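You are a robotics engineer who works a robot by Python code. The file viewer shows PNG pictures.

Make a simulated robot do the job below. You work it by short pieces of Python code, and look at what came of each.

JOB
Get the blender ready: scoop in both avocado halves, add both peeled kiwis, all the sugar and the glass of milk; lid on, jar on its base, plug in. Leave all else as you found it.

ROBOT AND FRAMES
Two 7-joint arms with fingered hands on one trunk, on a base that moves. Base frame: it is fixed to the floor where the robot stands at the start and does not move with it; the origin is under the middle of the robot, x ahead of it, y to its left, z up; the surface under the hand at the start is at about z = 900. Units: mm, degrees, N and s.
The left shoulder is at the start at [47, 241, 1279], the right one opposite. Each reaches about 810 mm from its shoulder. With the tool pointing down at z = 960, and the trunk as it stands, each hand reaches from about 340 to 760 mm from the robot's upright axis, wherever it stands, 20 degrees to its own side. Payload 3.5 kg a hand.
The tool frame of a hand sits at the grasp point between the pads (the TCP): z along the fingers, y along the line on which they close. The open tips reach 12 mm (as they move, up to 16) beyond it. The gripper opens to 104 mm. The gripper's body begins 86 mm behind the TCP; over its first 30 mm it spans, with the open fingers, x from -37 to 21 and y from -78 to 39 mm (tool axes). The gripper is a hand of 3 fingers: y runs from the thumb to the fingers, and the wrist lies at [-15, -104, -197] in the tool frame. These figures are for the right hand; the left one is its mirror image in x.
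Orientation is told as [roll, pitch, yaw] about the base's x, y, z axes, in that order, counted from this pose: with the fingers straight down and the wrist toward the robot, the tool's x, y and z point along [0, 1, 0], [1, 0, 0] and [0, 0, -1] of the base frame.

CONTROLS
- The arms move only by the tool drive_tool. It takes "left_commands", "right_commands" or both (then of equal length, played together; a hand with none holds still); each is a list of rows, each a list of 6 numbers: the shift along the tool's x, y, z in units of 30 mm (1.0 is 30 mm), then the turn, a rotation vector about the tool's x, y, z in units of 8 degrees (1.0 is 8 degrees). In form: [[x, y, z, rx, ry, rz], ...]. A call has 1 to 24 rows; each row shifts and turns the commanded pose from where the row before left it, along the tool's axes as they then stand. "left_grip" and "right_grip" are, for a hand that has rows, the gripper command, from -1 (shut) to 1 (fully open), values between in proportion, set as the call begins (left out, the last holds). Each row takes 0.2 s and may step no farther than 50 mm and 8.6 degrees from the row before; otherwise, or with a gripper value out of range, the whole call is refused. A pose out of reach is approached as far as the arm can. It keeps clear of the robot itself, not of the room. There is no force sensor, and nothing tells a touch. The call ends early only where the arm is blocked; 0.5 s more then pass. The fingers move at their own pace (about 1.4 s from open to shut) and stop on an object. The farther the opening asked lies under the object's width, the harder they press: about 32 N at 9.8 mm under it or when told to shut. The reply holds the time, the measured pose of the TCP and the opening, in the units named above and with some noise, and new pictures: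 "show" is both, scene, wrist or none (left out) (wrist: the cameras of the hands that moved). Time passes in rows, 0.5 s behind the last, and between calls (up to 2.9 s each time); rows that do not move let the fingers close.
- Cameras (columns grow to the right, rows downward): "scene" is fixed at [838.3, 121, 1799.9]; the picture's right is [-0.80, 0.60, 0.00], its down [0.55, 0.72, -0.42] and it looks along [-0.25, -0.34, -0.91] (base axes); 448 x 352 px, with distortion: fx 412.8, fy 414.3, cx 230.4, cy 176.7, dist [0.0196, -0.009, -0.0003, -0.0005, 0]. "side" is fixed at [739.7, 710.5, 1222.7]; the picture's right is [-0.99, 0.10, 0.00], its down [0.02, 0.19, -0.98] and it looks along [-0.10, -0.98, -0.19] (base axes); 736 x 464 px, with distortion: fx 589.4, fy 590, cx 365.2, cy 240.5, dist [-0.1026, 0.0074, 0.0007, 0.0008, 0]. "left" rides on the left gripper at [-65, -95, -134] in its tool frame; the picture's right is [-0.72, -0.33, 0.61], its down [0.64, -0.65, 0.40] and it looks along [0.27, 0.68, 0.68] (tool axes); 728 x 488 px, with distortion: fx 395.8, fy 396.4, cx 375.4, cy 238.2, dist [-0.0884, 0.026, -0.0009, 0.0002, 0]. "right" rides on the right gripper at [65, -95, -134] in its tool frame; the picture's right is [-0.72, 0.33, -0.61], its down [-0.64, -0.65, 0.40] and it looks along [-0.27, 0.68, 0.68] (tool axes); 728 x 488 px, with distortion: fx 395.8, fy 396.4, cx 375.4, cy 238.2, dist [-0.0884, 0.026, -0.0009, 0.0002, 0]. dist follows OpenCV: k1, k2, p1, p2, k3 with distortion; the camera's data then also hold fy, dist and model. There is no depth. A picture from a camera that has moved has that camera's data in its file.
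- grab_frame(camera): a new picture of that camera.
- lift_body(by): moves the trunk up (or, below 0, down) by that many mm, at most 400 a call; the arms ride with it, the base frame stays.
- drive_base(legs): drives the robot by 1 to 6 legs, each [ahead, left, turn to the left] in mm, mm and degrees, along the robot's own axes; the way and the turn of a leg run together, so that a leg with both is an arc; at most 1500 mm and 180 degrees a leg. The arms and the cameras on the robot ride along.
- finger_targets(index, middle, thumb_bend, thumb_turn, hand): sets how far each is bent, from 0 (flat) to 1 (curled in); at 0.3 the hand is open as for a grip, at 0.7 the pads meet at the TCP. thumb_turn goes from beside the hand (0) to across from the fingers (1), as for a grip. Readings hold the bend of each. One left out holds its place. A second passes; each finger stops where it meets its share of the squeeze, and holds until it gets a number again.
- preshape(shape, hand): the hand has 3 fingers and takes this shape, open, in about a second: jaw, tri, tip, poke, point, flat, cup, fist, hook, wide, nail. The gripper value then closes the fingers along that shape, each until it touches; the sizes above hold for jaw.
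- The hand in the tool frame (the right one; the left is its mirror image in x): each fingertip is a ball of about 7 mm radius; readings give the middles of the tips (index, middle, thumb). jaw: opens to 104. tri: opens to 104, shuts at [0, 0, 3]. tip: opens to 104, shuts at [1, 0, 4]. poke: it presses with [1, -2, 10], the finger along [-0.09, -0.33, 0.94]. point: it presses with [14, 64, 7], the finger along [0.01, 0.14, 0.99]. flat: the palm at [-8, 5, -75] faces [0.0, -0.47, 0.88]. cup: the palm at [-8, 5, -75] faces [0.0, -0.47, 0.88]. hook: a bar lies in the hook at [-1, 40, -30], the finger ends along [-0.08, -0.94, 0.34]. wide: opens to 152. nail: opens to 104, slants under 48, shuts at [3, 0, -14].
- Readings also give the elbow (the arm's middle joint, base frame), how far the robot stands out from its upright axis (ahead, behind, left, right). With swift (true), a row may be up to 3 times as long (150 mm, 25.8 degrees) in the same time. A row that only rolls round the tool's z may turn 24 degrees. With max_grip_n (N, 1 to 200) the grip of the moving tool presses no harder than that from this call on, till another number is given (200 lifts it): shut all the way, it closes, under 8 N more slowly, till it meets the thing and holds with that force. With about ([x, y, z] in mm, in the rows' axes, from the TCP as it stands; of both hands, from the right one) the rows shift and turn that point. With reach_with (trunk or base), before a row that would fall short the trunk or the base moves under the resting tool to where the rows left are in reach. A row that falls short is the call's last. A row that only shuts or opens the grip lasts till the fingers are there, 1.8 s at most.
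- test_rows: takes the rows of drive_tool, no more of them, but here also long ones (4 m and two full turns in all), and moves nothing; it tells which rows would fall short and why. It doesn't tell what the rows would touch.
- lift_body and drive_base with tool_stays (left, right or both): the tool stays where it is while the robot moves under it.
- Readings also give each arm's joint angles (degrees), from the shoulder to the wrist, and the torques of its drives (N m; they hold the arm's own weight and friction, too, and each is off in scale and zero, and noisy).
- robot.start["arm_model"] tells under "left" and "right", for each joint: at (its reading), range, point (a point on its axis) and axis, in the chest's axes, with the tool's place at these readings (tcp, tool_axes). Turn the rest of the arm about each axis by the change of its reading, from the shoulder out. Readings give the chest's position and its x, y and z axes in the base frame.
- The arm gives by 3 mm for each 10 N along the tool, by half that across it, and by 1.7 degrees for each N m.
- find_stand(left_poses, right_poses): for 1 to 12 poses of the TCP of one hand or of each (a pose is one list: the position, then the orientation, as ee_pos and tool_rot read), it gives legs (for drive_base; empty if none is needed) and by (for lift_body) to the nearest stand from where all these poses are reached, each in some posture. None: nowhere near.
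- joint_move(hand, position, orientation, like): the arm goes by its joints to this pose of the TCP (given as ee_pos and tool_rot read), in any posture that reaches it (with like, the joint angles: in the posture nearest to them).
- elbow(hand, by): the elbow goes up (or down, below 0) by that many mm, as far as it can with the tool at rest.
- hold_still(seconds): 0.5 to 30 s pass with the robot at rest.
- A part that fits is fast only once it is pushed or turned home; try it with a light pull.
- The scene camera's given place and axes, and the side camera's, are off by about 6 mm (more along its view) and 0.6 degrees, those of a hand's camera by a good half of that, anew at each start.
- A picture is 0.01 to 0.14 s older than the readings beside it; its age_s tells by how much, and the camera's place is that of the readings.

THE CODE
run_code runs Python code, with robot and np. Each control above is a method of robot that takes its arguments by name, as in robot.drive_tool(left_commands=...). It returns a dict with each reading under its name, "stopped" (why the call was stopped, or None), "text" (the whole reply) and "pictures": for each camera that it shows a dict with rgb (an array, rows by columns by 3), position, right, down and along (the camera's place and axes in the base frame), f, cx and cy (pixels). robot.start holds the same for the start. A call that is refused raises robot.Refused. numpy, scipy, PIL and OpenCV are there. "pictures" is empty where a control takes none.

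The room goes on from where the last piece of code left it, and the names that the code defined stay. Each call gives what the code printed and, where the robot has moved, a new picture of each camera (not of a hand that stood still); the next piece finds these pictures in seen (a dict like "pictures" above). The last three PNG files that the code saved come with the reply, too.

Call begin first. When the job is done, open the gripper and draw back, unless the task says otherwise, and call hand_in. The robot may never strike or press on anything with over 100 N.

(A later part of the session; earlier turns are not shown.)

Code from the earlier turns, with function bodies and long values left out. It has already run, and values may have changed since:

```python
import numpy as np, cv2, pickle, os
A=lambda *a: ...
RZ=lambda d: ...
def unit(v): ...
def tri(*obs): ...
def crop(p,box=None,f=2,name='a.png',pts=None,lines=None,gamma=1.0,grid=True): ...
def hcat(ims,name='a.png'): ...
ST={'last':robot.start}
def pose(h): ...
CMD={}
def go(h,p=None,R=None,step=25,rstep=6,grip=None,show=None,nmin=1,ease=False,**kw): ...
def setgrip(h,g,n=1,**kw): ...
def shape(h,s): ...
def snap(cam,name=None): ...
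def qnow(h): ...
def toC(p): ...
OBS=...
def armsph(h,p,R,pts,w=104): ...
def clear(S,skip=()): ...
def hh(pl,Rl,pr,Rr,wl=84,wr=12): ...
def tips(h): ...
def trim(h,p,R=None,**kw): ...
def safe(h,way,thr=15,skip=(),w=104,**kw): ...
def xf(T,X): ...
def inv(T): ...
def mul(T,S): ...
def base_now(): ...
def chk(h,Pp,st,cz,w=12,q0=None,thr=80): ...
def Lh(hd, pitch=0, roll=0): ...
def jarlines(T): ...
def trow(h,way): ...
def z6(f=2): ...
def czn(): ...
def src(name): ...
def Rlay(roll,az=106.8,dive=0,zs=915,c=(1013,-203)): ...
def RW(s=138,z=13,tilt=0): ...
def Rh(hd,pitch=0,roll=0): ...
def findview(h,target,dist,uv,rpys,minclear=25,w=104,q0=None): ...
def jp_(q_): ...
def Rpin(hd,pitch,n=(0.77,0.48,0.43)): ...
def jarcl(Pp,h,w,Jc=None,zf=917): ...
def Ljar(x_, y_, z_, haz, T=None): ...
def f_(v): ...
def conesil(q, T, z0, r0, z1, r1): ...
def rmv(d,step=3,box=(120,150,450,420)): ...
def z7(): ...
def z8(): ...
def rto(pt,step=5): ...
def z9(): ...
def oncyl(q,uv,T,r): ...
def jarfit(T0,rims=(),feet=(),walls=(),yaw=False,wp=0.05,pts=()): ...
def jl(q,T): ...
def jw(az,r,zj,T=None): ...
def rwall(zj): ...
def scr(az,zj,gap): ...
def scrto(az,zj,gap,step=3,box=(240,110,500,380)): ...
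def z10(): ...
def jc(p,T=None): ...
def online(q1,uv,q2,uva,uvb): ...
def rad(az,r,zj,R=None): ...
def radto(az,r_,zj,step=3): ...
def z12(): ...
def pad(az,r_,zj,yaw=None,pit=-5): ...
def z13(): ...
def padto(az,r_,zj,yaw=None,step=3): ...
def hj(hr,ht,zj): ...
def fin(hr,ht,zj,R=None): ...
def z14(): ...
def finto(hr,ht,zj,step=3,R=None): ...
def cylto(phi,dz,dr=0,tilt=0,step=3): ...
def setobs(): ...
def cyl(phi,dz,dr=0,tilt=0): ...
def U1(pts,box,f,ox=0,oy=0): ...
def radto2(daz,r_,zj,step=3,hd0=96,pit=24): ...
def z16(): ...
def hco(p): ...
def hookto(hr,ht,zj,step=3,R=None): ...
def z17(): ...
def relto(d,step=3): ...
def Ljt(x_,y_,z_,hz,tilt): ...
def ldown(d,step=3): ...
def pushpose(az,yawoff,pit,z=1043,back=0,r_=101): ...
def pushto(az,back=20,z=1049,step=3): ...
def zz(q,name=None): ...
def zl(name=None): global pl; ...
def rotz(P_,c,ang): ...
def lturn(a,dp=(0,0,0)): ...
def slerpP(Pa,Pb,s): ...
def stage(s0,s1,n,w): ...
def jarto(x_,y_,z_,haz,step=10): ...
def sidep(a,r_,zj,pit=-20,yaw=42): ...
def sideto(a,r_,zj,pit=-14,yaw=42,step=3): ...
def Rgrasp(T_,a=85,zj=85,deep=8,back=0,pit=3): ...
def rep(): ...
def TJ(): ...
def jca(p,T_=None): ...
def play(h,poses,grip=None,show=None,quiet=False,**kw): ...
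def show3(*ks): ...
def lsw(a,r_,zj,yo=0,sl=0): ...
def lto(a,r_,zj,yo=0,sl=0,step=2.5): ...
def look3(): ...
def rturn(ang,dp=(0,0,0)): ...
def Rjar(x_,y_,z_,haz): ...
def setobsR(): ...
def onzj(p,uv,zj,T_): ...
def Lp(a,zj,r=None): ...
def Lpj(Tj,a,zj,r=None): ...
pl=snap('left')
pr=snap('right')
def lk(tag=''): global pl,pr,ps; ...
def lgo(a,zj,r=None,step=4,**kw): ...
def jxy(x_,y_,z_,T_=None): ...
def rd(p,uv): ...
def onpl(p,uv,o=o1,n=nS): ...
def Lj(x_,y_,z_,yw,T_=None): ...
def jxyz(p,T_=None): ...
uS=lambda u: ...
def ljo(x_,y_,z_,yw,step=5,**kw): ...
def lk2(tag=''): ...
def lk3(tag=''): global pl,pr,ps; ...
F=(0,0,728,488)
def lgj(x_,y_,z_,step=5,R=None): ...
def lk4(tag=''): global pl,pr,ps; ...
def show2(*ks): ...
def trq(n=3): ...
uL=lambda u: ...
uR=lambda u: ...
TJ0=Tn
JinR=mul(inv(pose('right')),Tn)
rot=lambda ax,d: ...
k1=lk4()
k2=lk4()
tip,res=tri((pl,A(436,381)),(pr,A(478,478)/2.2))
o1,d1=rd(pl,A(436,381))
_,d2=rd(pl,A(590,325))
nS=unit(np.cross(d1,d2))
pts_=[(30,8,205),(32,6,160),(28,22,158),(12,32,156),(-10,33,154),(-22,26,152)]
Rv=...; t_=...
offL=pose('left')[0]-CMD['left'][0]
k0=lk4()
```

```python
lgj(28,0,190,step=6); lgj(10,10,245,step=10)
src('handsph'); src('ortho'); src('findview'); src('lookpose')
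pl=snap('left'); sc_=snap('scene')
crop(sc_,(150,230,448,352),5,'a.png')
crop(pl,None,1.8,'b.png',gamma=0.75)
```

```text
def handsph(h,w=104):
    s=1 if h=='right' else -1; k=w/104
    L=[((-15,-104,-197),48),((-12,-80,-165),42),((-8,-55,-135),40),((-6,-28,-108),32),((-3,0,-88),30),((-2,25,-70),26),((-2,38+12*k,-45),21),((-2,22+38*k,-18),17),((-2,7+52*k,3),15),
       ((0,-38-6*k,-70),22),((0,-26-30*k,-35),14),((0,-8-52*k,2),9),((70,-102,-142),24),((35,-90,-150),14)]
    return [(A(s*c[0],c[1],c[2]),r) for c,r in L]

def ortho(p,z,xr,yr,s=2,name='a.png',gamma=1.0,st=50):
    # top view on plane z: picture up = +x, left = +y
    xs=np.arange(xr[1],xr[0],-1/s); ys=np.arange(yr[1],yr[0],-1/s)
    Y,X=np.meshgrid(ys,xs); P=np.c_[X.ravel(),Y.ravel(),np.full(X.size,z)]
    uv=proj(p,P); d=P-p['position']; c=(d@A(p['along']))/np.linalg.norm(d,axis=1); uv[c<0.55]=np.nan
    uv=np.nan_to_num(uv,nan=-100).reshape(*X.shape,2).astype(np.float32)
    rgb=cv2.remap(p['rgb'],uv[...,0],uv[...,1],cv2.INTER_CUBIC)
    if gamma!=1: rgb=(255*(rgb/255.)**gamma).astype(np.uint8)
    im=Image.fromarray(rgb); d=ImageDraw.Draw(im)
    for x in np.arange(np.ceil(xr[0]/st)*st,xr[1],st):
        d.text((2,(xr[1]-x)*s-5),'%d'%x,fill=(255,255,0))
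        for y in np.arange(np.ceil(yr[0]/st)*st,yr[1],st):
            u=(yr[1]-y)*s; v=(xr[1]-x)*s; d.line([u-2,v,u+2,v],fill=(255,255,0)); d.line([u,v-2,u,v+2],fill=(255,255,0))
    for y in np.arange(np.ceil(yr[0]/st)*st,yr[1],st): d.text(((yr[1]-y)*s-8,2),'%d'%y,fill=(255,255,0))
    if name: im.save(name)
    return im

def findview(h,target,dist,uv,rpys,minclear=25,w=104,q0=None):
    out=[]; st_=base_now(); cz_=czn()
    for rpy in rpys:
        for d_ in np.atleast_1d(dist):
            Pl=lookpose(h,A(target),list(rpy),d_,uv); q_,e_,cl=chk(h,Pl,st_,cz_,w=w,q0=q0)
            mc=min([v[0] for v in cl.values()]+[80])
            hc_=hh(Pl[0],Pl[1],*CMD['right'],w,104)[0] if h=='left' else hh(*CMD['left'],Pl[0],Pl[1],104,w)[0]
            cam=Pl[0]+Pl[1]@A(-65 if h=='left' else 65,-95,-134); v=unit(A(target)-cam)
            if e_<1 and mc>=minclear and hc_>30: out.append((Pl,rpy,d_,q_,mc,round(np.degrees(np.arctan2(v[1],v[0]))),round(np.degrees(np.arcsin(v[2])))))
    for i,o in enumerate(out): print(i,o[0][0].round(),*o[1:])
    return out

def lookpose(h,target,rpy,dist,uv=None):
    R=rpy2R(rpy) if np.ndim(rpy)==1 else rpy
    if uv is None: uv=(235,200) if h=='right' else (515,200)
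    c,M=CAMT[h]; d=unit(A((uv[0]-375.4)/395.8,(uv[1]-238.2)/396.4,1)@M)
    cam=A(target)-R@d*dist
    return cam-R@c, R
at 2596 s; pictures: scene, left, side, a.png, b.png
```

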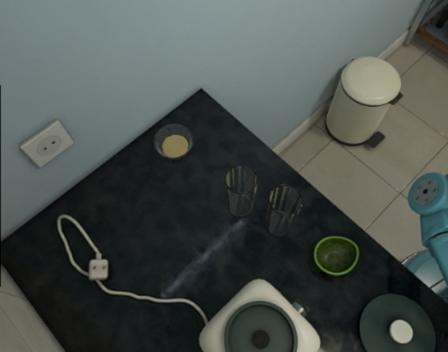

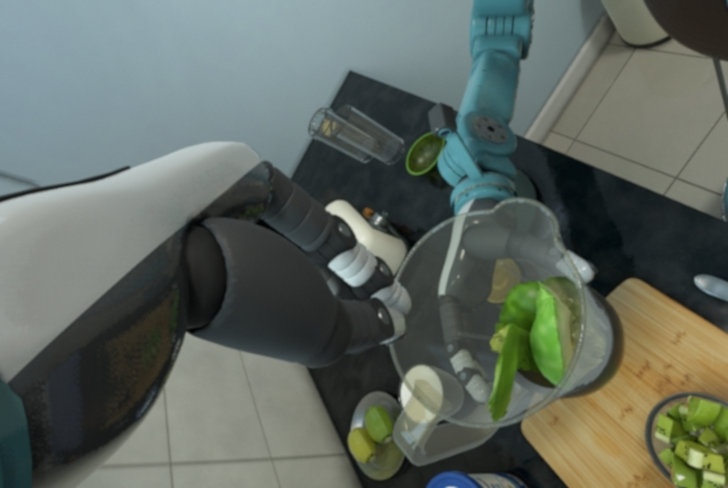

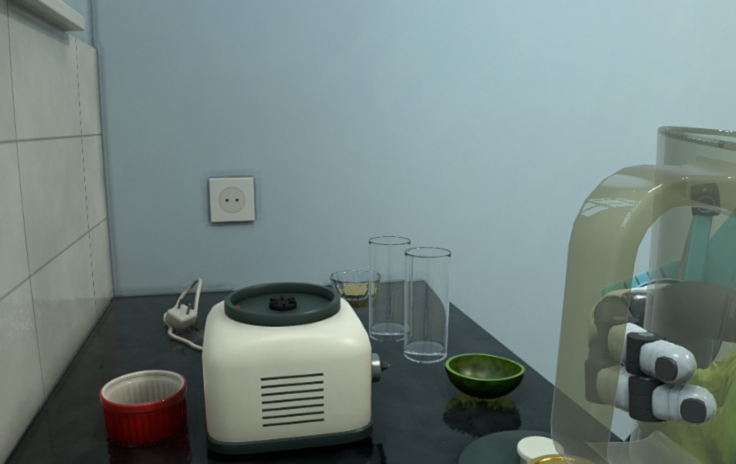

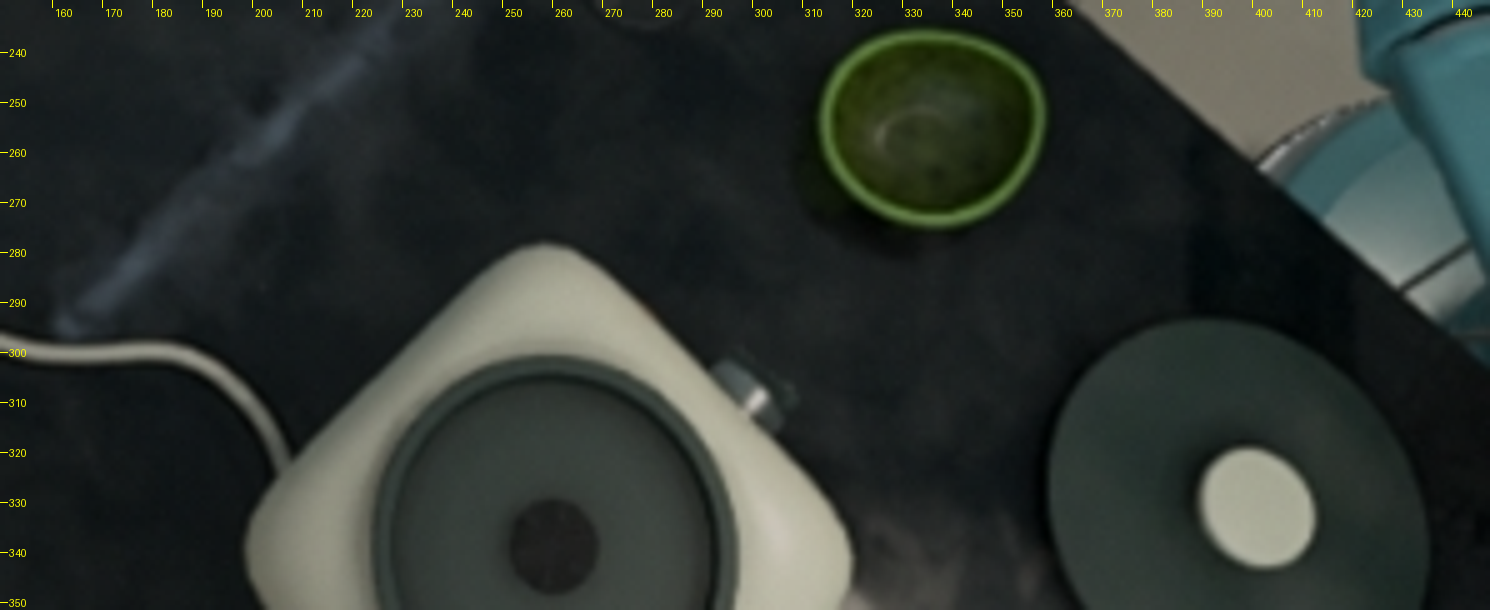

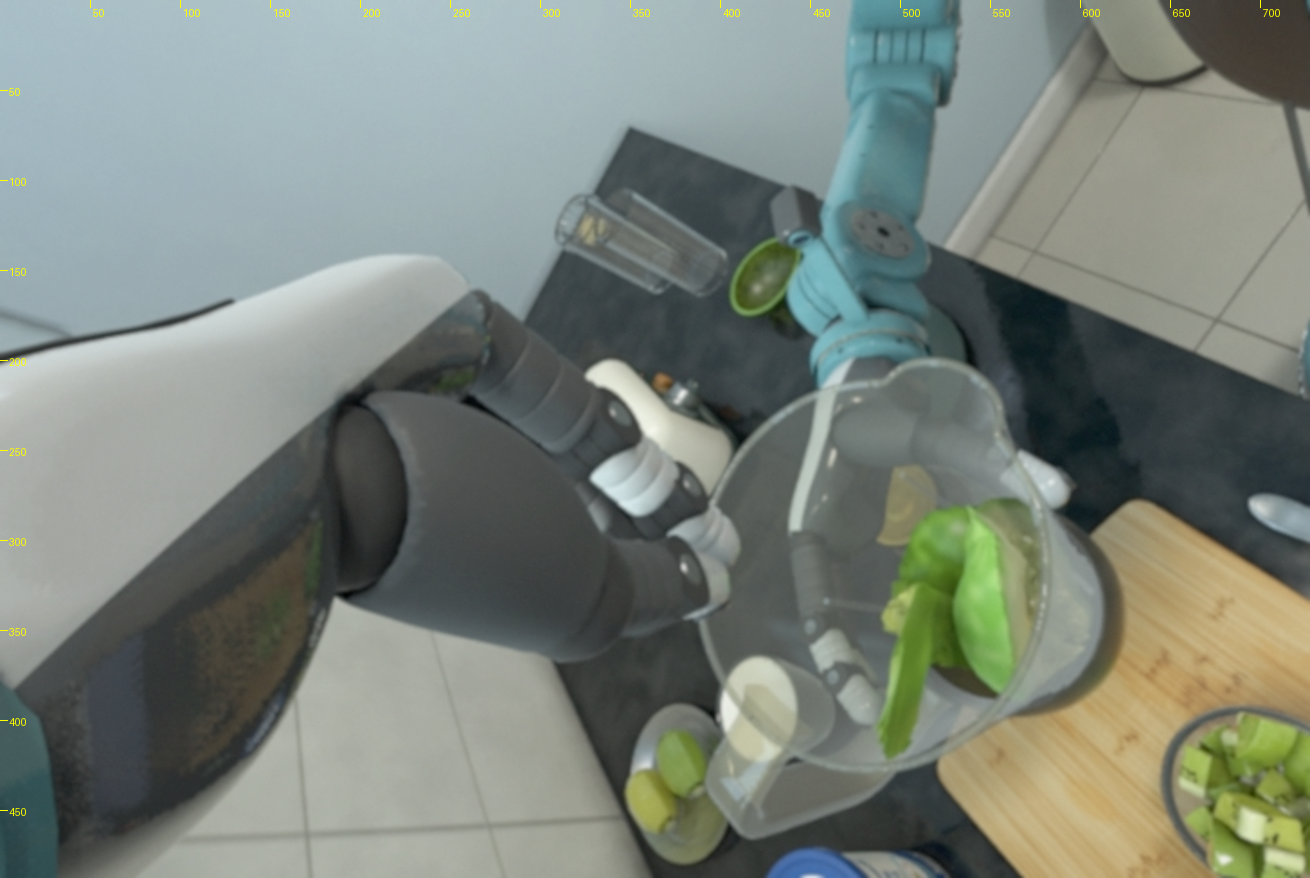

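```python
OBS['honey']=(567,390,38,1006); OBS['base']=(767,106,108,1048)
OBS.pop('jar',None); OBS.pop('jarh',None)
st_=base_now(); cz_=czn()
def Lgr(Tj,rel=-75,zj=125,deep=5,back=0,pit=8):
    R=Tj[1]@RZ(180)@Lh(rel,pit); return (Tj[0]+Tj[1][:,2]*zj+Tj[1]@RZ(180+rel)@A(deep,0,0)-R[:,2]*back,R)
qs=A(60,35,-75,90,120,40,20)
for xy in [(675,292),(690,295)]:
  for hd_ in (-100,-85,-70,-55):
    Tj=(A(*xy,900),RZ(hd_+75-180))
    he=xf(Tj,A(-100,0,100))[0]
    hc_=min((round(np.hypot(he[0]-o[0],he[1]-o[1])-o[2]-13),k) for k,o in OBS.items())
    r1=chk('left',Lgr(Tj),st_,cz_,w=140,q0=qs,thr=40); r2=chk('left',Lgr(Tj,back=70),st_,cz_,w=140,q0=qs,thr=40)
    print(xy,hd_,'handle',hc_,r1,r2[1:])
print('handover',chk('left',Lgr(TJ()),st_,cz_,w=140,q0=qs,thr=40),hh(*Lgr(TJ()),*pose('right'),135,110))
print('pre',chk('left',Lgr(TJ(),back=110),st_,cz_,w=140,q0=qs,thr=40))
```

```text
(675, 292) -100 handle (23, 'base') ([69, -21, -85, 33, 162, -20, -18], 48.6, {'honey': (16, 'hand2'), 'milk': (38, 'hand5')}) (33.4, {'honey': (21, 'hand11'), 'milk': (33, 'hand6'), 'kbowl': (28, 'hand0')})
(675, 292) -85 handle (48, 'base') ([64, -21, -80, 38, 162, -6, -23], 61.6, {'honey': (-8, 'hand2')}) (0.0, {'honey': (20, 'hand10'), 'milk': (33, 'hand7'), 'kbowl': (24, 'hand0')})
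(675, 292) -70 handle (46, 'milk') ([67, -21, -97, 40, 126, 18, 31], 50.1, {'honey': (-12, 'hand1')}) (0.1, {'honey': (11, 'hand3'), 'milk': (35, 'hand8')})
(675, 292) -55 handle (21, 'milk') ([67, -21, -102, 47, 153, 41, 9], 85.6, {'honey': (-10, 'hand2'), 'milk': (36, 'hand7')}) (0.1, {'honey': (6, 'hand3')})
(690, 295) -100 handle (26, 'base') ([69, -21, -85, 32, 162, -19, -17], 57.8, {'honey': (29, 'hand2'), 'milk': (30, 'hand5')}) (43.2, {'honey': (27, 'hand11'), 'milk': (32, 'hand5'), 'kbowl': (34, 'hand0')})
(690, 295) -85 handle (52, 'base') ([66, -21, -84, 37, 162, -6, -33], 37.3, {'honey': (-2, 'hand1'), 'milk': (33, 'hand6')}) (2.2, {'honey': (21, 'hand10'), 'milk': (32, 'hand8'), 'kbowl': (23, 'hand0')})
(690, 295) -70 handle (44, 'milk') ([68, -21, -95, 36, 120, 16, 36], 61.5, {'honey': (-12, 'hand1'), 'milk': (32, 'hand6')}) (0.0, {'honey': (13, 'hand2'), 'milk': (32, 'hand8')})
(690, 295) -55 handle (18, 'milk') ([68, -21, -102, 43, 153, 38, 10], 100.5, {'honey': (-12, 'hand1'), 'milk': (30, 'hand7')}) (0.2, {'honey': (2, 'hand2'), 'milk': (36, 'hand8')})
handover ([95, 27, -107, 119, 162, 51, 15], 0.1, {}) (8, 'hand8', 'hand8')
pre ([83, 52, -95, 132, 162, 38, 3], 0.0, {})
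at 2596 s; pictures: none, as the robot has not moved
```

```python
def clr(h,Pp,w,skip=()):
    return sorted((v[0],k,v[1]) for k,v in clear(armsph(h,*Pp,None,w),skip).items())[:3]
OBS['jar']=(690,295,62,1076); OBS['jarh']=(690+100*np.cos(np.radians(-25)),295+100*np.sin(np.radians(-25)),14,1065)
for hd_ in (-65,-55,-45,-35,-25):
    for pt_ in (20,35):
        R_=Lh(hd_,pt_); print('L milk',hd_,pt_,clr('left',(A(778,402,952),R_),104,('milk',)),clr('left',(A(778,402,952)-R_[:,2]*60,R_),104,('milk',))[:1])
OBS['jar']=(628,552,62,1093); OBS['jarh']=(678,640,14,1082)
for hd_ in (45,55,65,75):
    for pt_ in (20,30):
        R_=Rh(hd_,pt_); print('R milk',hd_,pt_,clr('right',(A(778,402,952),R_),104,('milk',)),clr('right',(A(778,402,952)-R_[:,2]*60,R_),104,('milk',))[:1])
OBS.pop('jar'); OBS.pop('jarh')
Tj=(A(690,295,900),RZ(-100+75-180))
for st in [(100,330,-10),(120,330,0),(120,380,0),(110,400,-15),(130,300,7)]:
    print(st,toC(A(*st[:2],0)).round(0),chk('left',Lgr(Tj),st,cz_,w=140,q0=A(70,10,-85,70,140,20,0),thr=40))
```

```text
L milk -65 20 [(12, 'yog', 'hand5'), (16, 'jar', 'hand11'), (21, 'kbowl', 'hand0')] [(-25, 'yog', 'hand5')]
L milk -65 35 [(16, 'jar', 'hand11'), (19, 'yog', 'hand5'), (28, 'plate', 'hand8')] [(-13, 'yog', 'hand6')]
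L milk -55 20 [(10, 'jar', 'hand11'), (17, 'yog', 'hand5'), (23, 'honey', 'hand0')] [(-18, 'yog', 'hand6')]
L milk -55 35 [(11, 'jar', 'hand11'), (22, 'yog', 'hand5'), (26, 'honey', 'hand0')] [(-11, 'yog', 'hand6')]
L milk -45 20 [(-13, 'honey', 'hand0'), (8, 'jar', 'hand11'), (21, 'yog', 'hand6')] [(-4, 'yog', 'hand6')]
L milk -45 35 [(4, 'honey', 'hand0'), (8, 'jar', 'hand11'), (25, 'yog', 'hand6')] [(-1, 'yog', 'hand6')]
L milk -35 20 [(-49, 'honey', 'hand0'), (8, 'jar', 'hand11'), (23, 'yog', 'hand6')] [(-7, 'honey', 'hand1')]
L milk -35 35 [(-6, 'honey', 'hand1'), (-4, 'jar', 'hand12'), (25, 'yog', 'hand6')] [(9, 'yog', 'hand7')]
L milk -25 20 [(-49, 'honey', 'hand0'), (-4, 'jar', 'hand12'), (27, 'yog', 'hand6')] [(-31, 'honey', 'hand2')]
L milk -25 35 [(-9, 'honey', 'hand1'), (-9, 'jar', 'hand12'), (28, 'yog', 'hand6')] [(4, 'jar', 'hand11')]
R milk 45 20 [(-37, 'honey', 'hand0'), (23, 'plate', 'hand8'), (34, 'counter', 'hand8')] [(5, 'honey', 'hand1')]
R milk 45 30 [(-16, 'honey', 'hand0'), (23, 'plate', 'hand8'), (34, 'counter', 'hand8')] [(18, 'honey', 'hand1')]
R milk 55 20 [(0, 'honey', 'hand0'), (16, 'plate', 'hand8'), (34, 'counter', 'hand8')] [(41, 'honey', 'hand1')]
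R milk 55 30 [(3, 'honey', 'hand0'), (17, 'plate', 'hand8'), (34, 'counter', 'hand8')] [(45, 'honey', 'hand1')]
R milk 65 20 [(12, 'plate', 'hand8'), (34, 'counter', 'hand8'), (36, 'honey', 'hand0')] [(38, 'base', 'hand4')]
R milk 65 30 [(12, 'plate', 'hand8'), (34, 'counter', 'hand8'), (34, 'honey', 'hand0')] [(46, 'base', 'hand4')]
R milk 75 20 [(11, 'plate', 'hand8'), (34, 'counter', 'hand8'), (40, 'base', 'hand0')] [(11, 'base', 'hand2')]
R milk 75 30 [(11, 'plate', 'hand8'), (34, 'counter', 'hand8'), (47, 'base', 'hand0')] [(20, 'base', 'hand2')]
(100, 330, -10) [139. 316.   0.] ([46, 35, -53, 81, 131, -19, 5], 0.0, {'honey': (29, 'hand2'), 'milk': (30, 'hand5'), 'kbowl': (17, 'fore0.6')})
(120, 330, 0) [159. 313.   0.] ([53, 23, -60, 73, 131, -22, 3], 0.2, {'honey': (29, 'hand2'), 'milk': (30, 'hand5'), 'kbowl': (19, 'fore0.6')})
(120, 380, 0) [164. 363.   0.] ([55, 17, -64, 70, 130, -18, 4], 0.0, {'honey': (29, 'hand2'), 'milk': (30, 'hand5'), 'kbowl': (18, 'fore0.6')})
(110, 400, -15) [157. 384.   0.] ([49, 36, -61, 86, 129, -6, 10], 0.0, {'honey': (29, 'hand2'), 'milk': (30, 'hand5'), 'kbowl': (19, 'fore0.6')})
(130, 300, 7) [165. 282.   0.] ([55, 17, -61, 67, 132, -29, 0], 0.0, {'honey': (29, 'hand2'), 'milk': (30, 'hand5'), 'kbowl': (24, 'fore0.6')})
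at 2596 s; pictures: none, as the robot has not moved
```

```python
setobsR()
src('jm')
Pg=Lgr(TJ(),rel=-75,zj=126,deep=5,pit=8); Pp=Lgr(TJ(),rel=-75,zj=126,deep=5,pit=8,back=115)
for q0_ in (A(33,45,-65,120,141,85,-5),A(50,45,-70,120,130,50,0)):
    print(chk('left',Pp,st_,cz_,w=140,q0=q0_,thr=60),chk('left',Pg,st_,cz_,w=140,q0=q0_,thr=60))
Tj=(A(632,546,917),RZ(60-180)); print('place',chk('left',Lgr(Tj,zj=126),st_,cz_,w=140,q0=A(33,45,-65,120,141,85,-5),thr=60))
way=[(A(530,600,1320),None),(A(500,720,1330),Lh(-40,50,120)),(A(500,720,1300),Lh(-55,20,40)),(A(500,700,1270),Pp[1])]
print(trow('left',way)[:300])
```

```text
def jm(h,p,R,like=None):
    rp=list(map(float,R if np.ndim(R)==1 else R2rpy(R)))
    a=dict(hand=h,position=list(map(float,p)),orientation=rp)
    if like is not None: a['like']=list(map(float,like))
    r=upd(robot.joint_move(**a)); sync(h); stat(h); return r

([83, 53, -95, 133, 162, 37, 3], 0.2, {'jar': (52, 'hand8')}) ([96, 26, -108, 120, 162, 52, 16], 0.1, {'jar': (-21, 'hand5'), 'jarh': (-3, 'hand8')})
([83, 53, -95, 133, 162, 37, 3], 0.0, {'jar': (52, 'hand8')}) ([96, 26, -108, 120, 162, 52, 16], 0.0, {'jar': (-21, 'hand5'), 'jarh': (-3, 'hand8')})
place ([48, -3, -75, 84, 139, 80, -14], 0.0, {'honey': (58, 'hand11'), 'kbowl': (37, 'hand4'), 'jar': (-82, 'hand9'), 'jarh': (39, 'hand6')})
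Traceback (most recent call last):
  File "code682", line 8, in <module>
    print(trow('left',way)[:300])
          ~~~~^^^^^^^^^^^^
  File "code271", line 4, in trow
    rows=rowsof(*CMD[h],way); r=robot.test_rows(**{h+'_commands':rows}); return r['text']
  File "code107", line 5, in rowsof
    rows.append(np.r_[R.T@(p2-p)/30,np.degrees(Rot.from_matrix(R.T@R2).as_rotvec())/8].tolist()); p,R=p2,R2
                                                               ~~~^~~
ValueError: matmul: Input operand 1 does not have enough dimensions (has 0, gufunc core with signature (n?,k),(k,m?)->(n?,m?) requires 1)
at 2596 s; pictures: none, as the robot has not moved
```

```python
for xy in [(560,520),(600,530),(630,530),(620,490)]:
    for hz in (15,0,-15):
        Tj=(A(*xy,1045),RZ(hz-180)); pj,Rj=mul(Tj,inv(JinR))
        qr,er,cr=chk('right',(pj,Rj),st_,cz_,w=110,thr=40); cr.pop('jar',0); cr.pop('jarh',0)
        o=[]
        for b in (0,110):
            ql,el,cl=chk('left',Lgr(Tj,zj=126,back=b),st_,cz_,w=140,q0=A(40,45,-65,110,135,60,0),thr=40); o.append((ql,el))
        print(xy,hz,'R',qr,er,cr,'L',o)
```

```text
(560, 520) 15 R [13, 32, -21, 120, 68, -12, 69] 0.0 {} L [([132, 0, -145, 118, 162, 61, 64], 1.9), ([110, 46, -120, 132, 162, 42, 19], 0.0)]
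(560, 520) 0 R [2, 7, -11, 126, 36, -24, 76] 0.0 {} L [([95, 30, -104, 110, 161, 23, 13], 0.0), ([93, 50, -98, 115, 160, 8, 11], 0.0)]
(560, 520) -15 R [-5, -13, -10, 129, 15, -22, 74] 0.0 {} L [([87, 30, -92, 98, 161, -5, 6], 0.0), ([85, 42, -86, 92, 162, -23, 4], 0.0)]
(600, 530) 15 R [24, 37, -31, 111, 81, -5, 63] 0.0 {'honey': (29, 'hand0')} L [([120, 11, -133, 109, 161, 49, 47], 0.0), ([109, 43, -117, 122, 161, 36, 21], 0.1)]
(600, 530) 0 R [10, 8, -11, 118, 39, -23, 76] 0.1 {} L [([93, 27, -100, 100, 162, 15, 11], 0.0), ([91, 45, -95, 104, 161, 2, 10], 0.0)]
(600, 530) -15 R [3, -12, -8, 121, 16, -22, 74] 0.0 {} L [([86, 25, -90, 86, 162, -13, 4], 0.0), ([85, 35, -84, 79, 162, -30, 3], 0.1)]
(630, 530) 15 R [24, 29, -22, 104, 96, -16, 44] 0.0 {'honey': (24, 'hand0')} L [([115, 12, -128, 101, 161, 43, 42], 0.0), ([107, 40, -115, 115, 161, 32, 22], 0.0)]
(630, 530) 0 R [15, 10, -11, 112, 43, -21, 75] 0.0 {'honey': (28, 'hand0')} L [([91, 24, -97, 91, 162, 10, 11], 0.0), ([90, 40, -93, 96, 161, -2, 9], 0.0)]
(630, 530) -15 R [9, -10, -6, 116, 18, -22, 75] 0.2 {} L [([85, 20, -88, 75, 162, -18, 3], 0.0), ([85, 29, -83, 68, 162, -34, 2], 0.0)]
(620, 490) 15 R [18, 34, -17, 108, 105, -17, 38] 0.0 {} L [([128, -6, -144, 101, 162, 52, 68], 6.1), ([114, 31, -124, 119, 161, 43, 30], 0.0)]
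(620, 490) 0 R [10, 17, -8, 117, 48, -19, 76] 0.0 {} L [([96, 19, -104, 94, 158, 18, 19], 0.0), ([93, 37, -97, 101, 161, 6, 12], 0.0)]
(620, 490) -15 R [5, -5, -3, 122, 23, -24, 76] 0.1 {} L [([87, 18, -90, 79, 162, -11, 5], 0.0), ([86, 29, -86, 76, 162, -26, 4], 0.0)]
at 2596 s; pictures: none, as the robot has not moved
```

```python
Tj=(A(585,515,1045),RZ(4-180)); pj,Rj=mul(Tj,inv(JinR))
print(trow('right',[(pj,Rj)])[:60])
Pg=Lgr(Tj,zj=126); Pp=Lgr(Tj,zj=126,back=115)
Rc=CMD['left'][1]
way=[(A(530,590,1315),Rc),(A(510,680,1320),slerpP((A(0,0,0),Rc),(A(0,0,0),Pp[1]),0.5)[1]),(A(520,690,1280),Pp[1]),(Pp[0]+A(0,0,10),Pp[1])]
print(Pp[0],trow('left',way+[Pg])[:300])
```

```text
every row is in reach
right fingertips at the last pose, as 
[ 549.55  617.95 1187.  ] every row is in reach
left fingertips at the last pose, as now bent (base frame): [[593.0, 507.0, 1176.0], [591.0, 510.0, 1159.0], [585.0, 507.0, 1169.0]]
at 2598 s; pictures: scene, side
```

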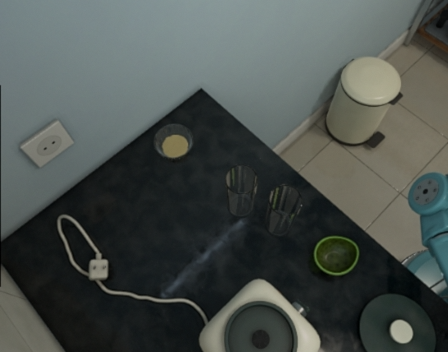

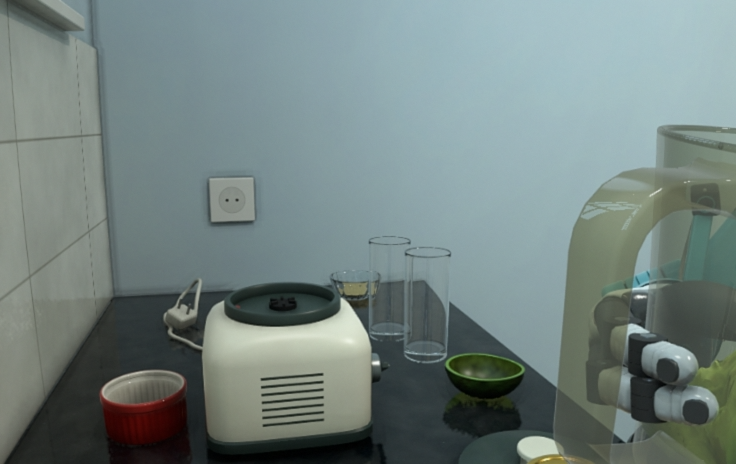

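```python
safe('left',way[:1],thr=10,w=10,step=15)
pm,Rm=pose('right'); pc,Rc=CMD['right']
go('right',pc+(pj-pm),Rj@Rm.T@Rc,step=5,rstep=2); setobsR()
safe('left',way[1:3],thr=20,w=10,step=15,rstep=7)
shape('left','wide'); setgrip('left',140/76-1,2,max_grip_n=200)
Pp=Lgr(TJ(),zj=126,back=115)
safe('left',[Pp],thr=20,w=140,step=12); trim('left',*Pp)
print(np.round(qnow('left')),ST['last']['left_elbow'],ST['last']['left_fingertips'])
pl=snap('left'); pr=snap('right'); ps=snap('side')
crop(pl,None,1.7,'a.png',gamma=0.75,lines=jarlines(TJ()))
crop(pr,None,1.7,'b.png',lines=jarlines(TJ()))
```

```text
left at [ 529.2  588.8 1316.2] [ 10.    0.1 -96.1] w 0.0 err [-0.8 -1.2  1.2] [ 0.1  -0.01 -0.1 ]
right at [ 583.9  521.9 1135.3] [104.9   2.2  -1.1] w 97.6 err [4.52 0.24 1.77] [ 0.1   0.26 -0.41]
left at [ 520.2  689.9 1280.2] [-82.   -0.4  19.3] w 0.0 err [ 0.2 -0.1  0.2] [ 0.13 -0.38  0.3 ]
left at [ 520.3  690.  1280. ] [-81.8  -0.4  19.2] w 141.7 err [0.3 0.  0. ] [ 0.32 -0.31  0.2 ]
left at [ 551.2  614.8 1184.7] [-81.9  -0.5  19.2] w 141.7 err [ 0.06 -2.99 -0.79] [ 0.25 -0.53  0.06]
left at [ 552.   619.7 1185.2] [-82.    0.7  19.3] w 141.7 err [ 0.92 -1.08 -1.09] [0.02 0.05 0.22]
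[ 112.   42. -122.  114.  134.   21.   49.] [192.5, 938.0, 1309.0] [[-6.2, 75.4, -8.9], [10.9, 76.8, -7.8], [0.2, -77.8, -9.9]]
at 2614 s; pictures: scene, right, left, side, a.png, b.png
```

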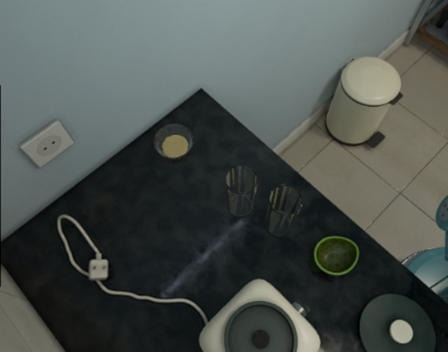

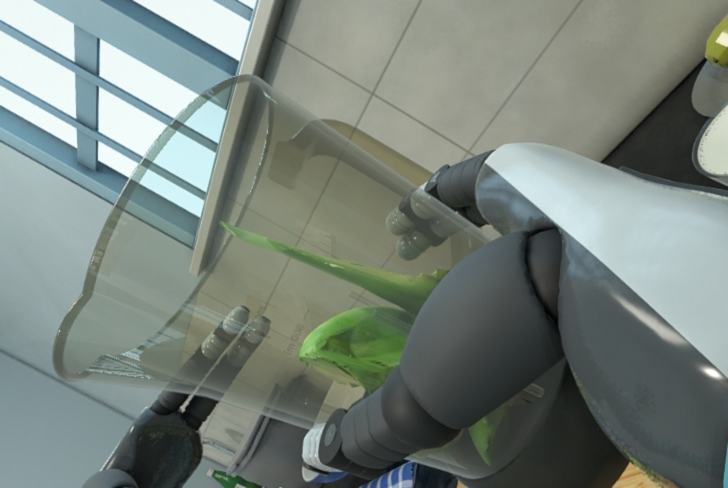

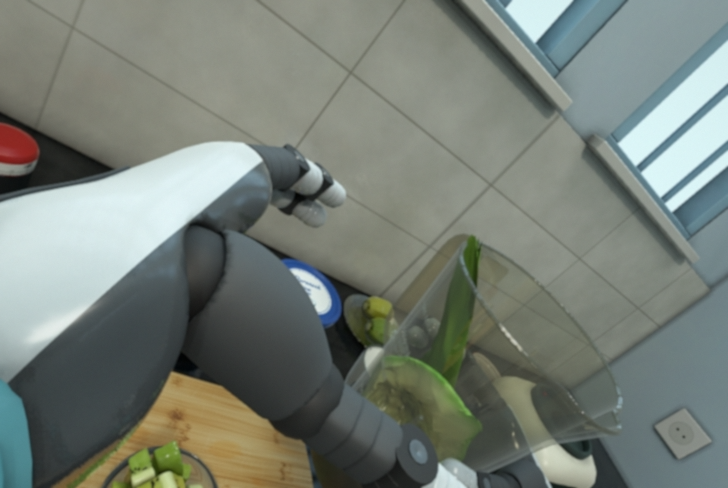

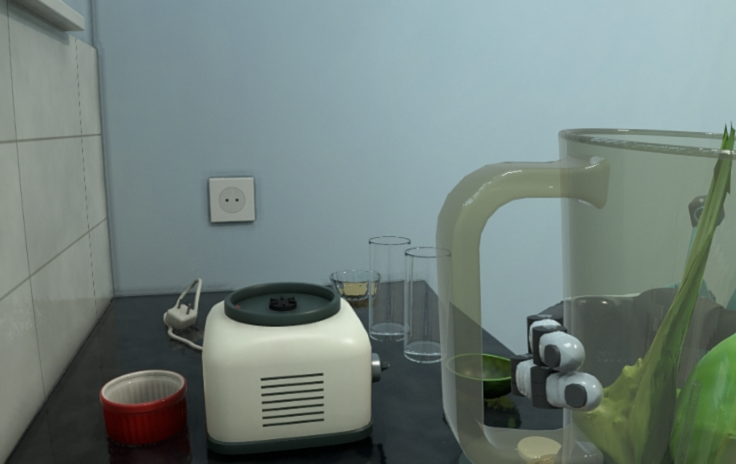

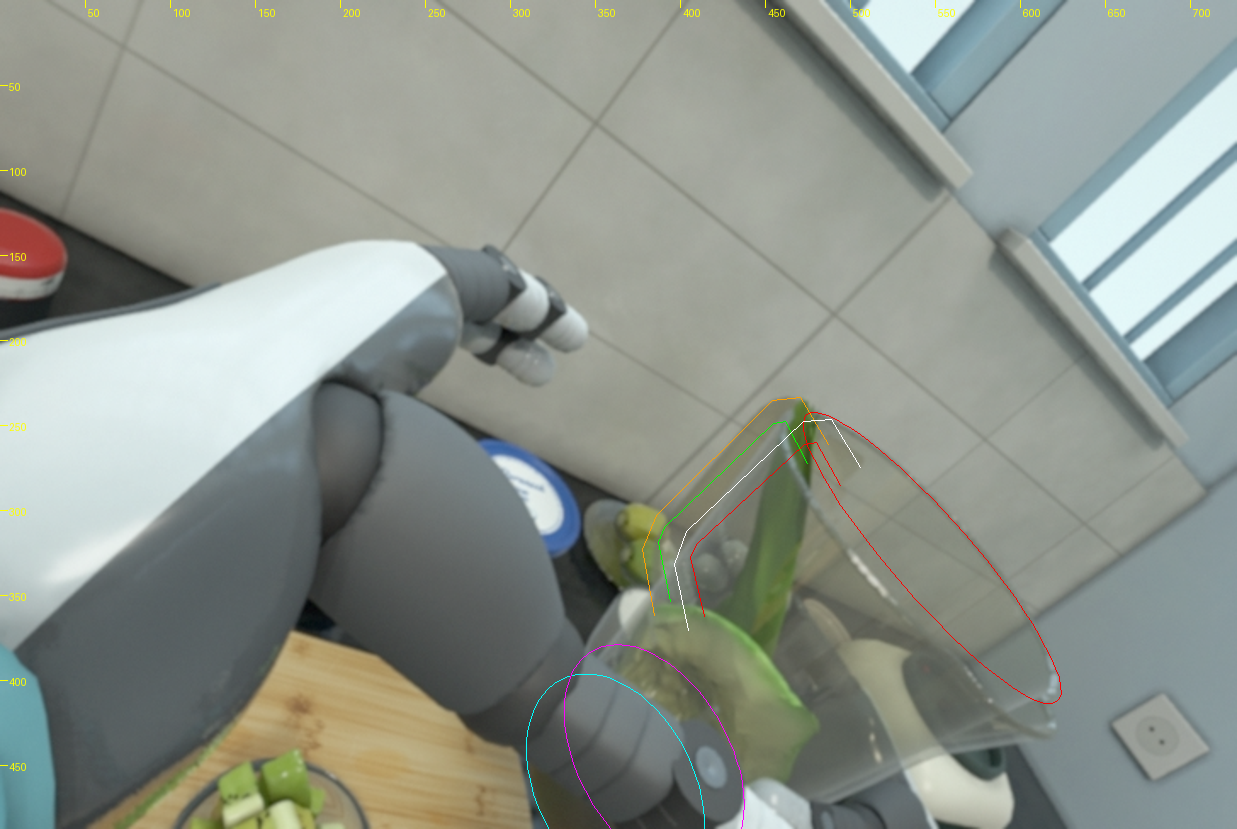

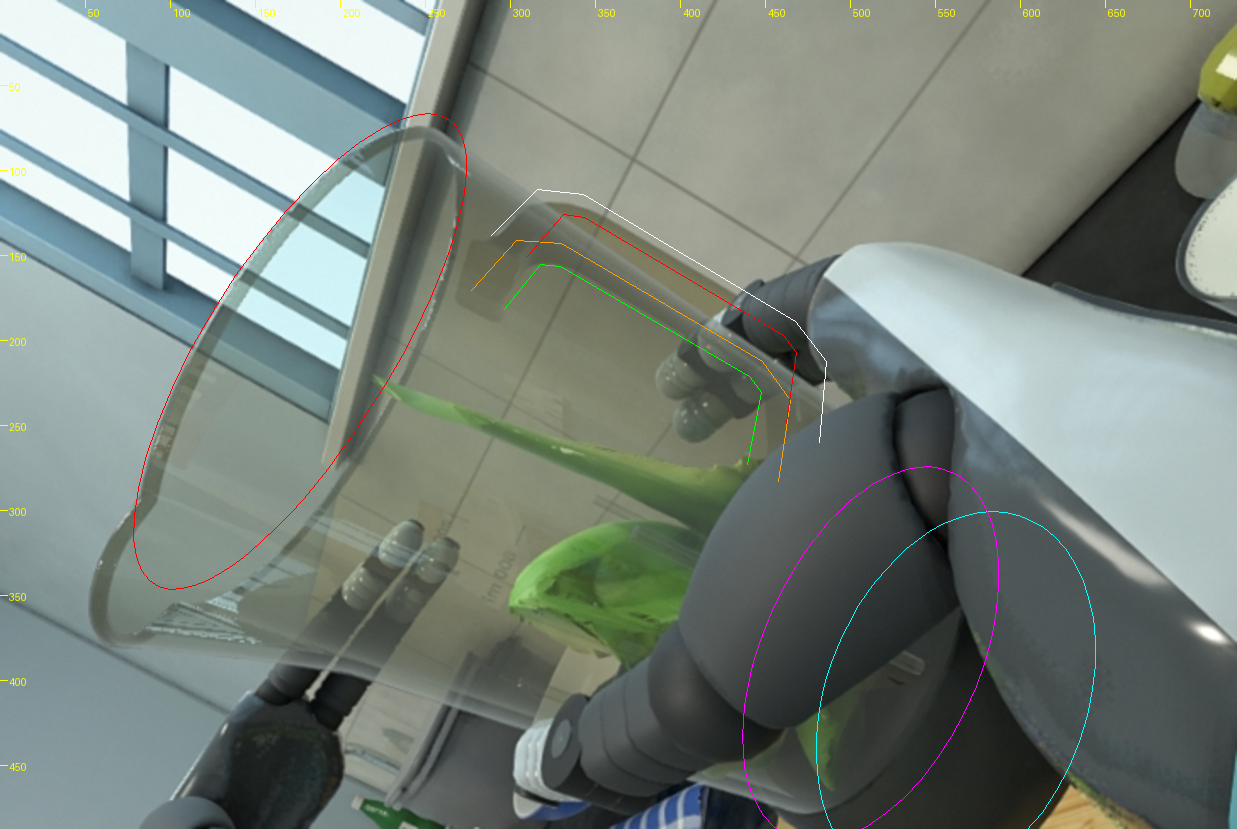

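```python
ra=U1([(795,400),(850,425),(930,492),(1000,575),(1045,655),(778,430),(820,520),(880,595),(950,665)],F,1.7)
rb=U1([(420,126),(370,145),(290,215),(220,300),(165,410),(462,170),(450,260),(410,360),(350,460),(280,545)],F,1.7)
rc=[(560,133),(600,127),(680,129),(600,143),(680,150),(730,155)]
wb=U1([(450,138),(560,215),(700,315),(820,400)],F,1.7); wb2=U1([(200,655),(350,690),(520,727)],F,1.7)
wa=U1([(770,420),(700,500),(600,620)],F,1.7)
Tn=jarfit(TJ(),rims=[(pl,ra),(pr,rb),(ps,rc)],walls=[(pr,wb),(pl,wa),(ps,[(560,150),(560,250),(562,440)])],wp=0.02); print(Tn)
print(ST['last']['right_fingertips'],[jca(t,Tn) for t in tips('right')],jxyz(pose('right')[0],Tn))
hcat([crop(pr,(30,30,600,488),1.6,None,lines=jarlines(Tn)),crop(pl,(300,200,650,488),2.5,None,gamma=0.75,lines=jarlines(Tn))],'a.png')
crop(ps,(400,100,736,464),2.5,'b.png',lines=jarlines(Tn))
```

```text
[ 1.3  4.3 -0.  -3.   1. ] rms 5.69
(array([ 586.12,  513.05, 1043.58]), array([[-1.  ,  0.07,  0.02],
       [-0.07, -1.  ,  0.05],
       [ 0.02,  0.05,  1.  ]]))
[[4.8, 62.5, -0.6], [-8.8, 58.0, 4.7], [-6.9, -51.9, 1.2]] ['a -3 r 59 zj 95', 'a 6 r 55 zj 83', 'a 168 r 56 zj 86'] [-4.  4. 91.]
at 2614 s; pictures: a.png, b.png
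```

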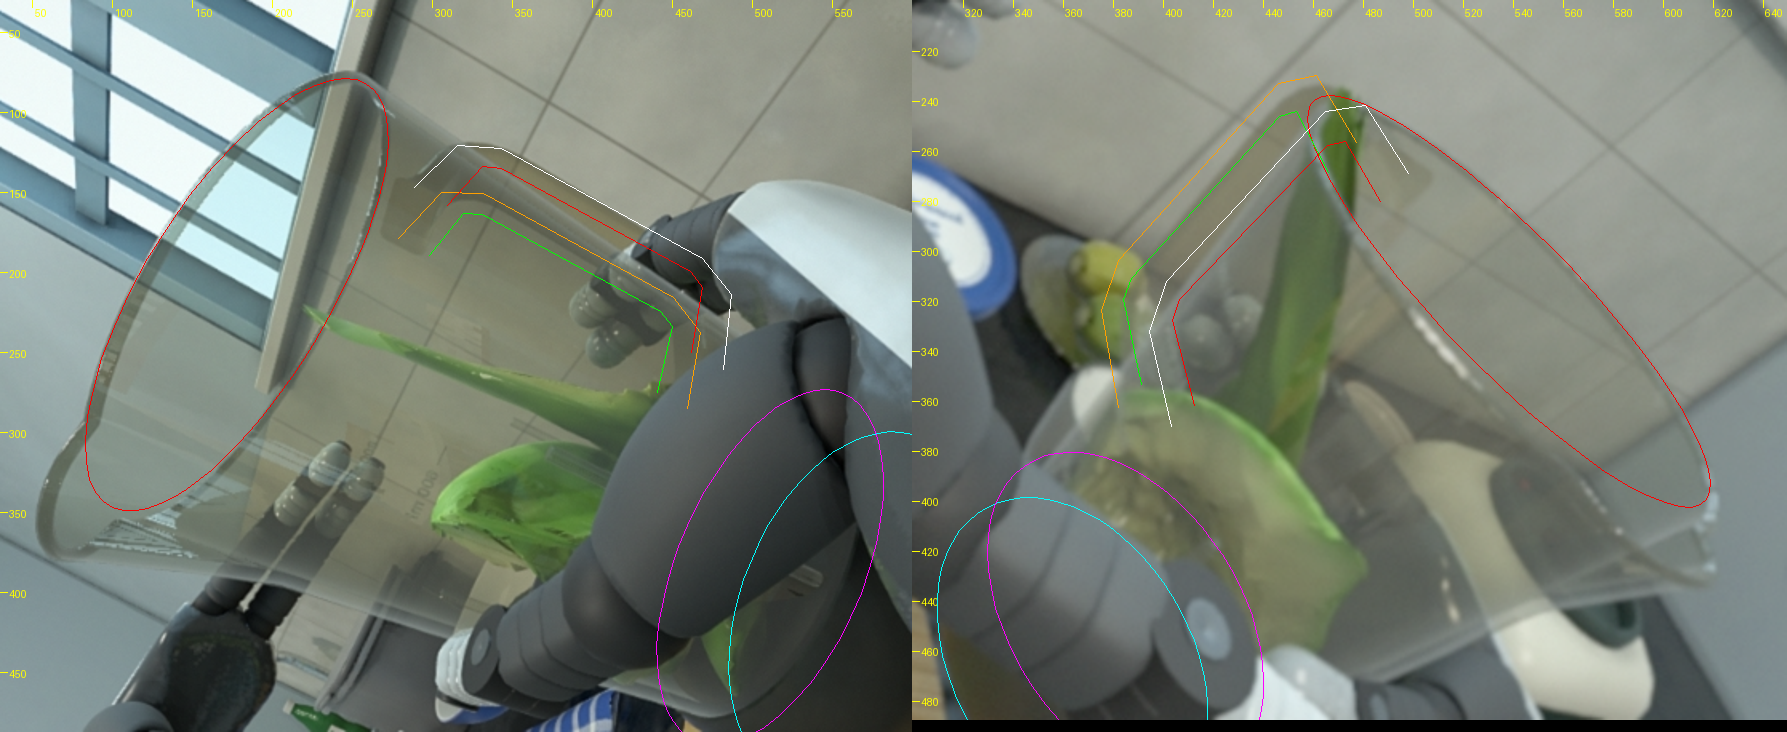

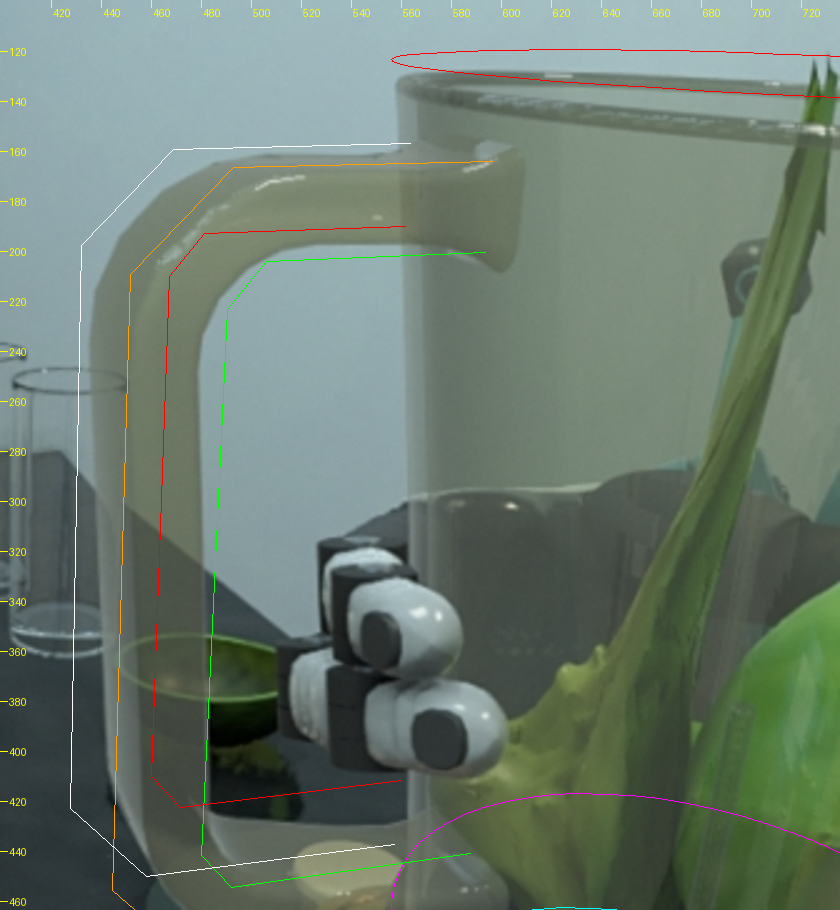

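```python
JinR=mul(inv(pose('right')),(Tn[0]+A(0,0,-1.5),Tn[1])); TJ0=TJ(); pR0=pose('right')[0]
offL=pose('left')[0]-CMD['left'][0]; offLR=CMD['left'][1]@pose('left')[1].T
def lg(back,zj=126,deep=6,step=6):
    p_,R_=Lgr(TJ0,zj=zj,back=back,deep=deep); return go('left',p_-offL,offLR@R_,step=step,rstep=2,quiet=True)
lg(80); lg(35); k0=lk4(); a0=crop(snap('side'),(400,60,736,464),1.5,None)
lg(0,step=4); k1=lk4(); a1=crop(snap('side'),(400,60,736,464),1.5,None)
show2(k0,k1); hcat([a0,a1],'c.png')
```

```text
L [13.09, -0.5, 6.19, -1.01, -0.28, 0.79, -0.18] R [9.55, 0.8, 1.93, 7.85, 0.42, 1.92, 0.08] Ldev [-1.  -0.2  0.2] Rdev [-0.6 -0.3 -1.1] [array([ 62.,  55., 139.]), array([ 63.,  56., 122.]), array([-86.,  17., 132.])] w 141.7
 L [14.04, -0.68, 6.21, -1.24, -0.32, 0.71, -0.16] R [9.91, 0.82, 1.01, 8.43, 0.53, 1.81, 0.0] Ldev [-0.8  0.3  0.9] Rdev [-0.3 -0.8 -1.3] [array([ 72.,  22., 135.]), array([ 73.,  23., 118.]), array([-77., -16., 128.])] w 141.6
at 2620 s; pictures: scene, right, left, side, a.png, b.png, c.png
```

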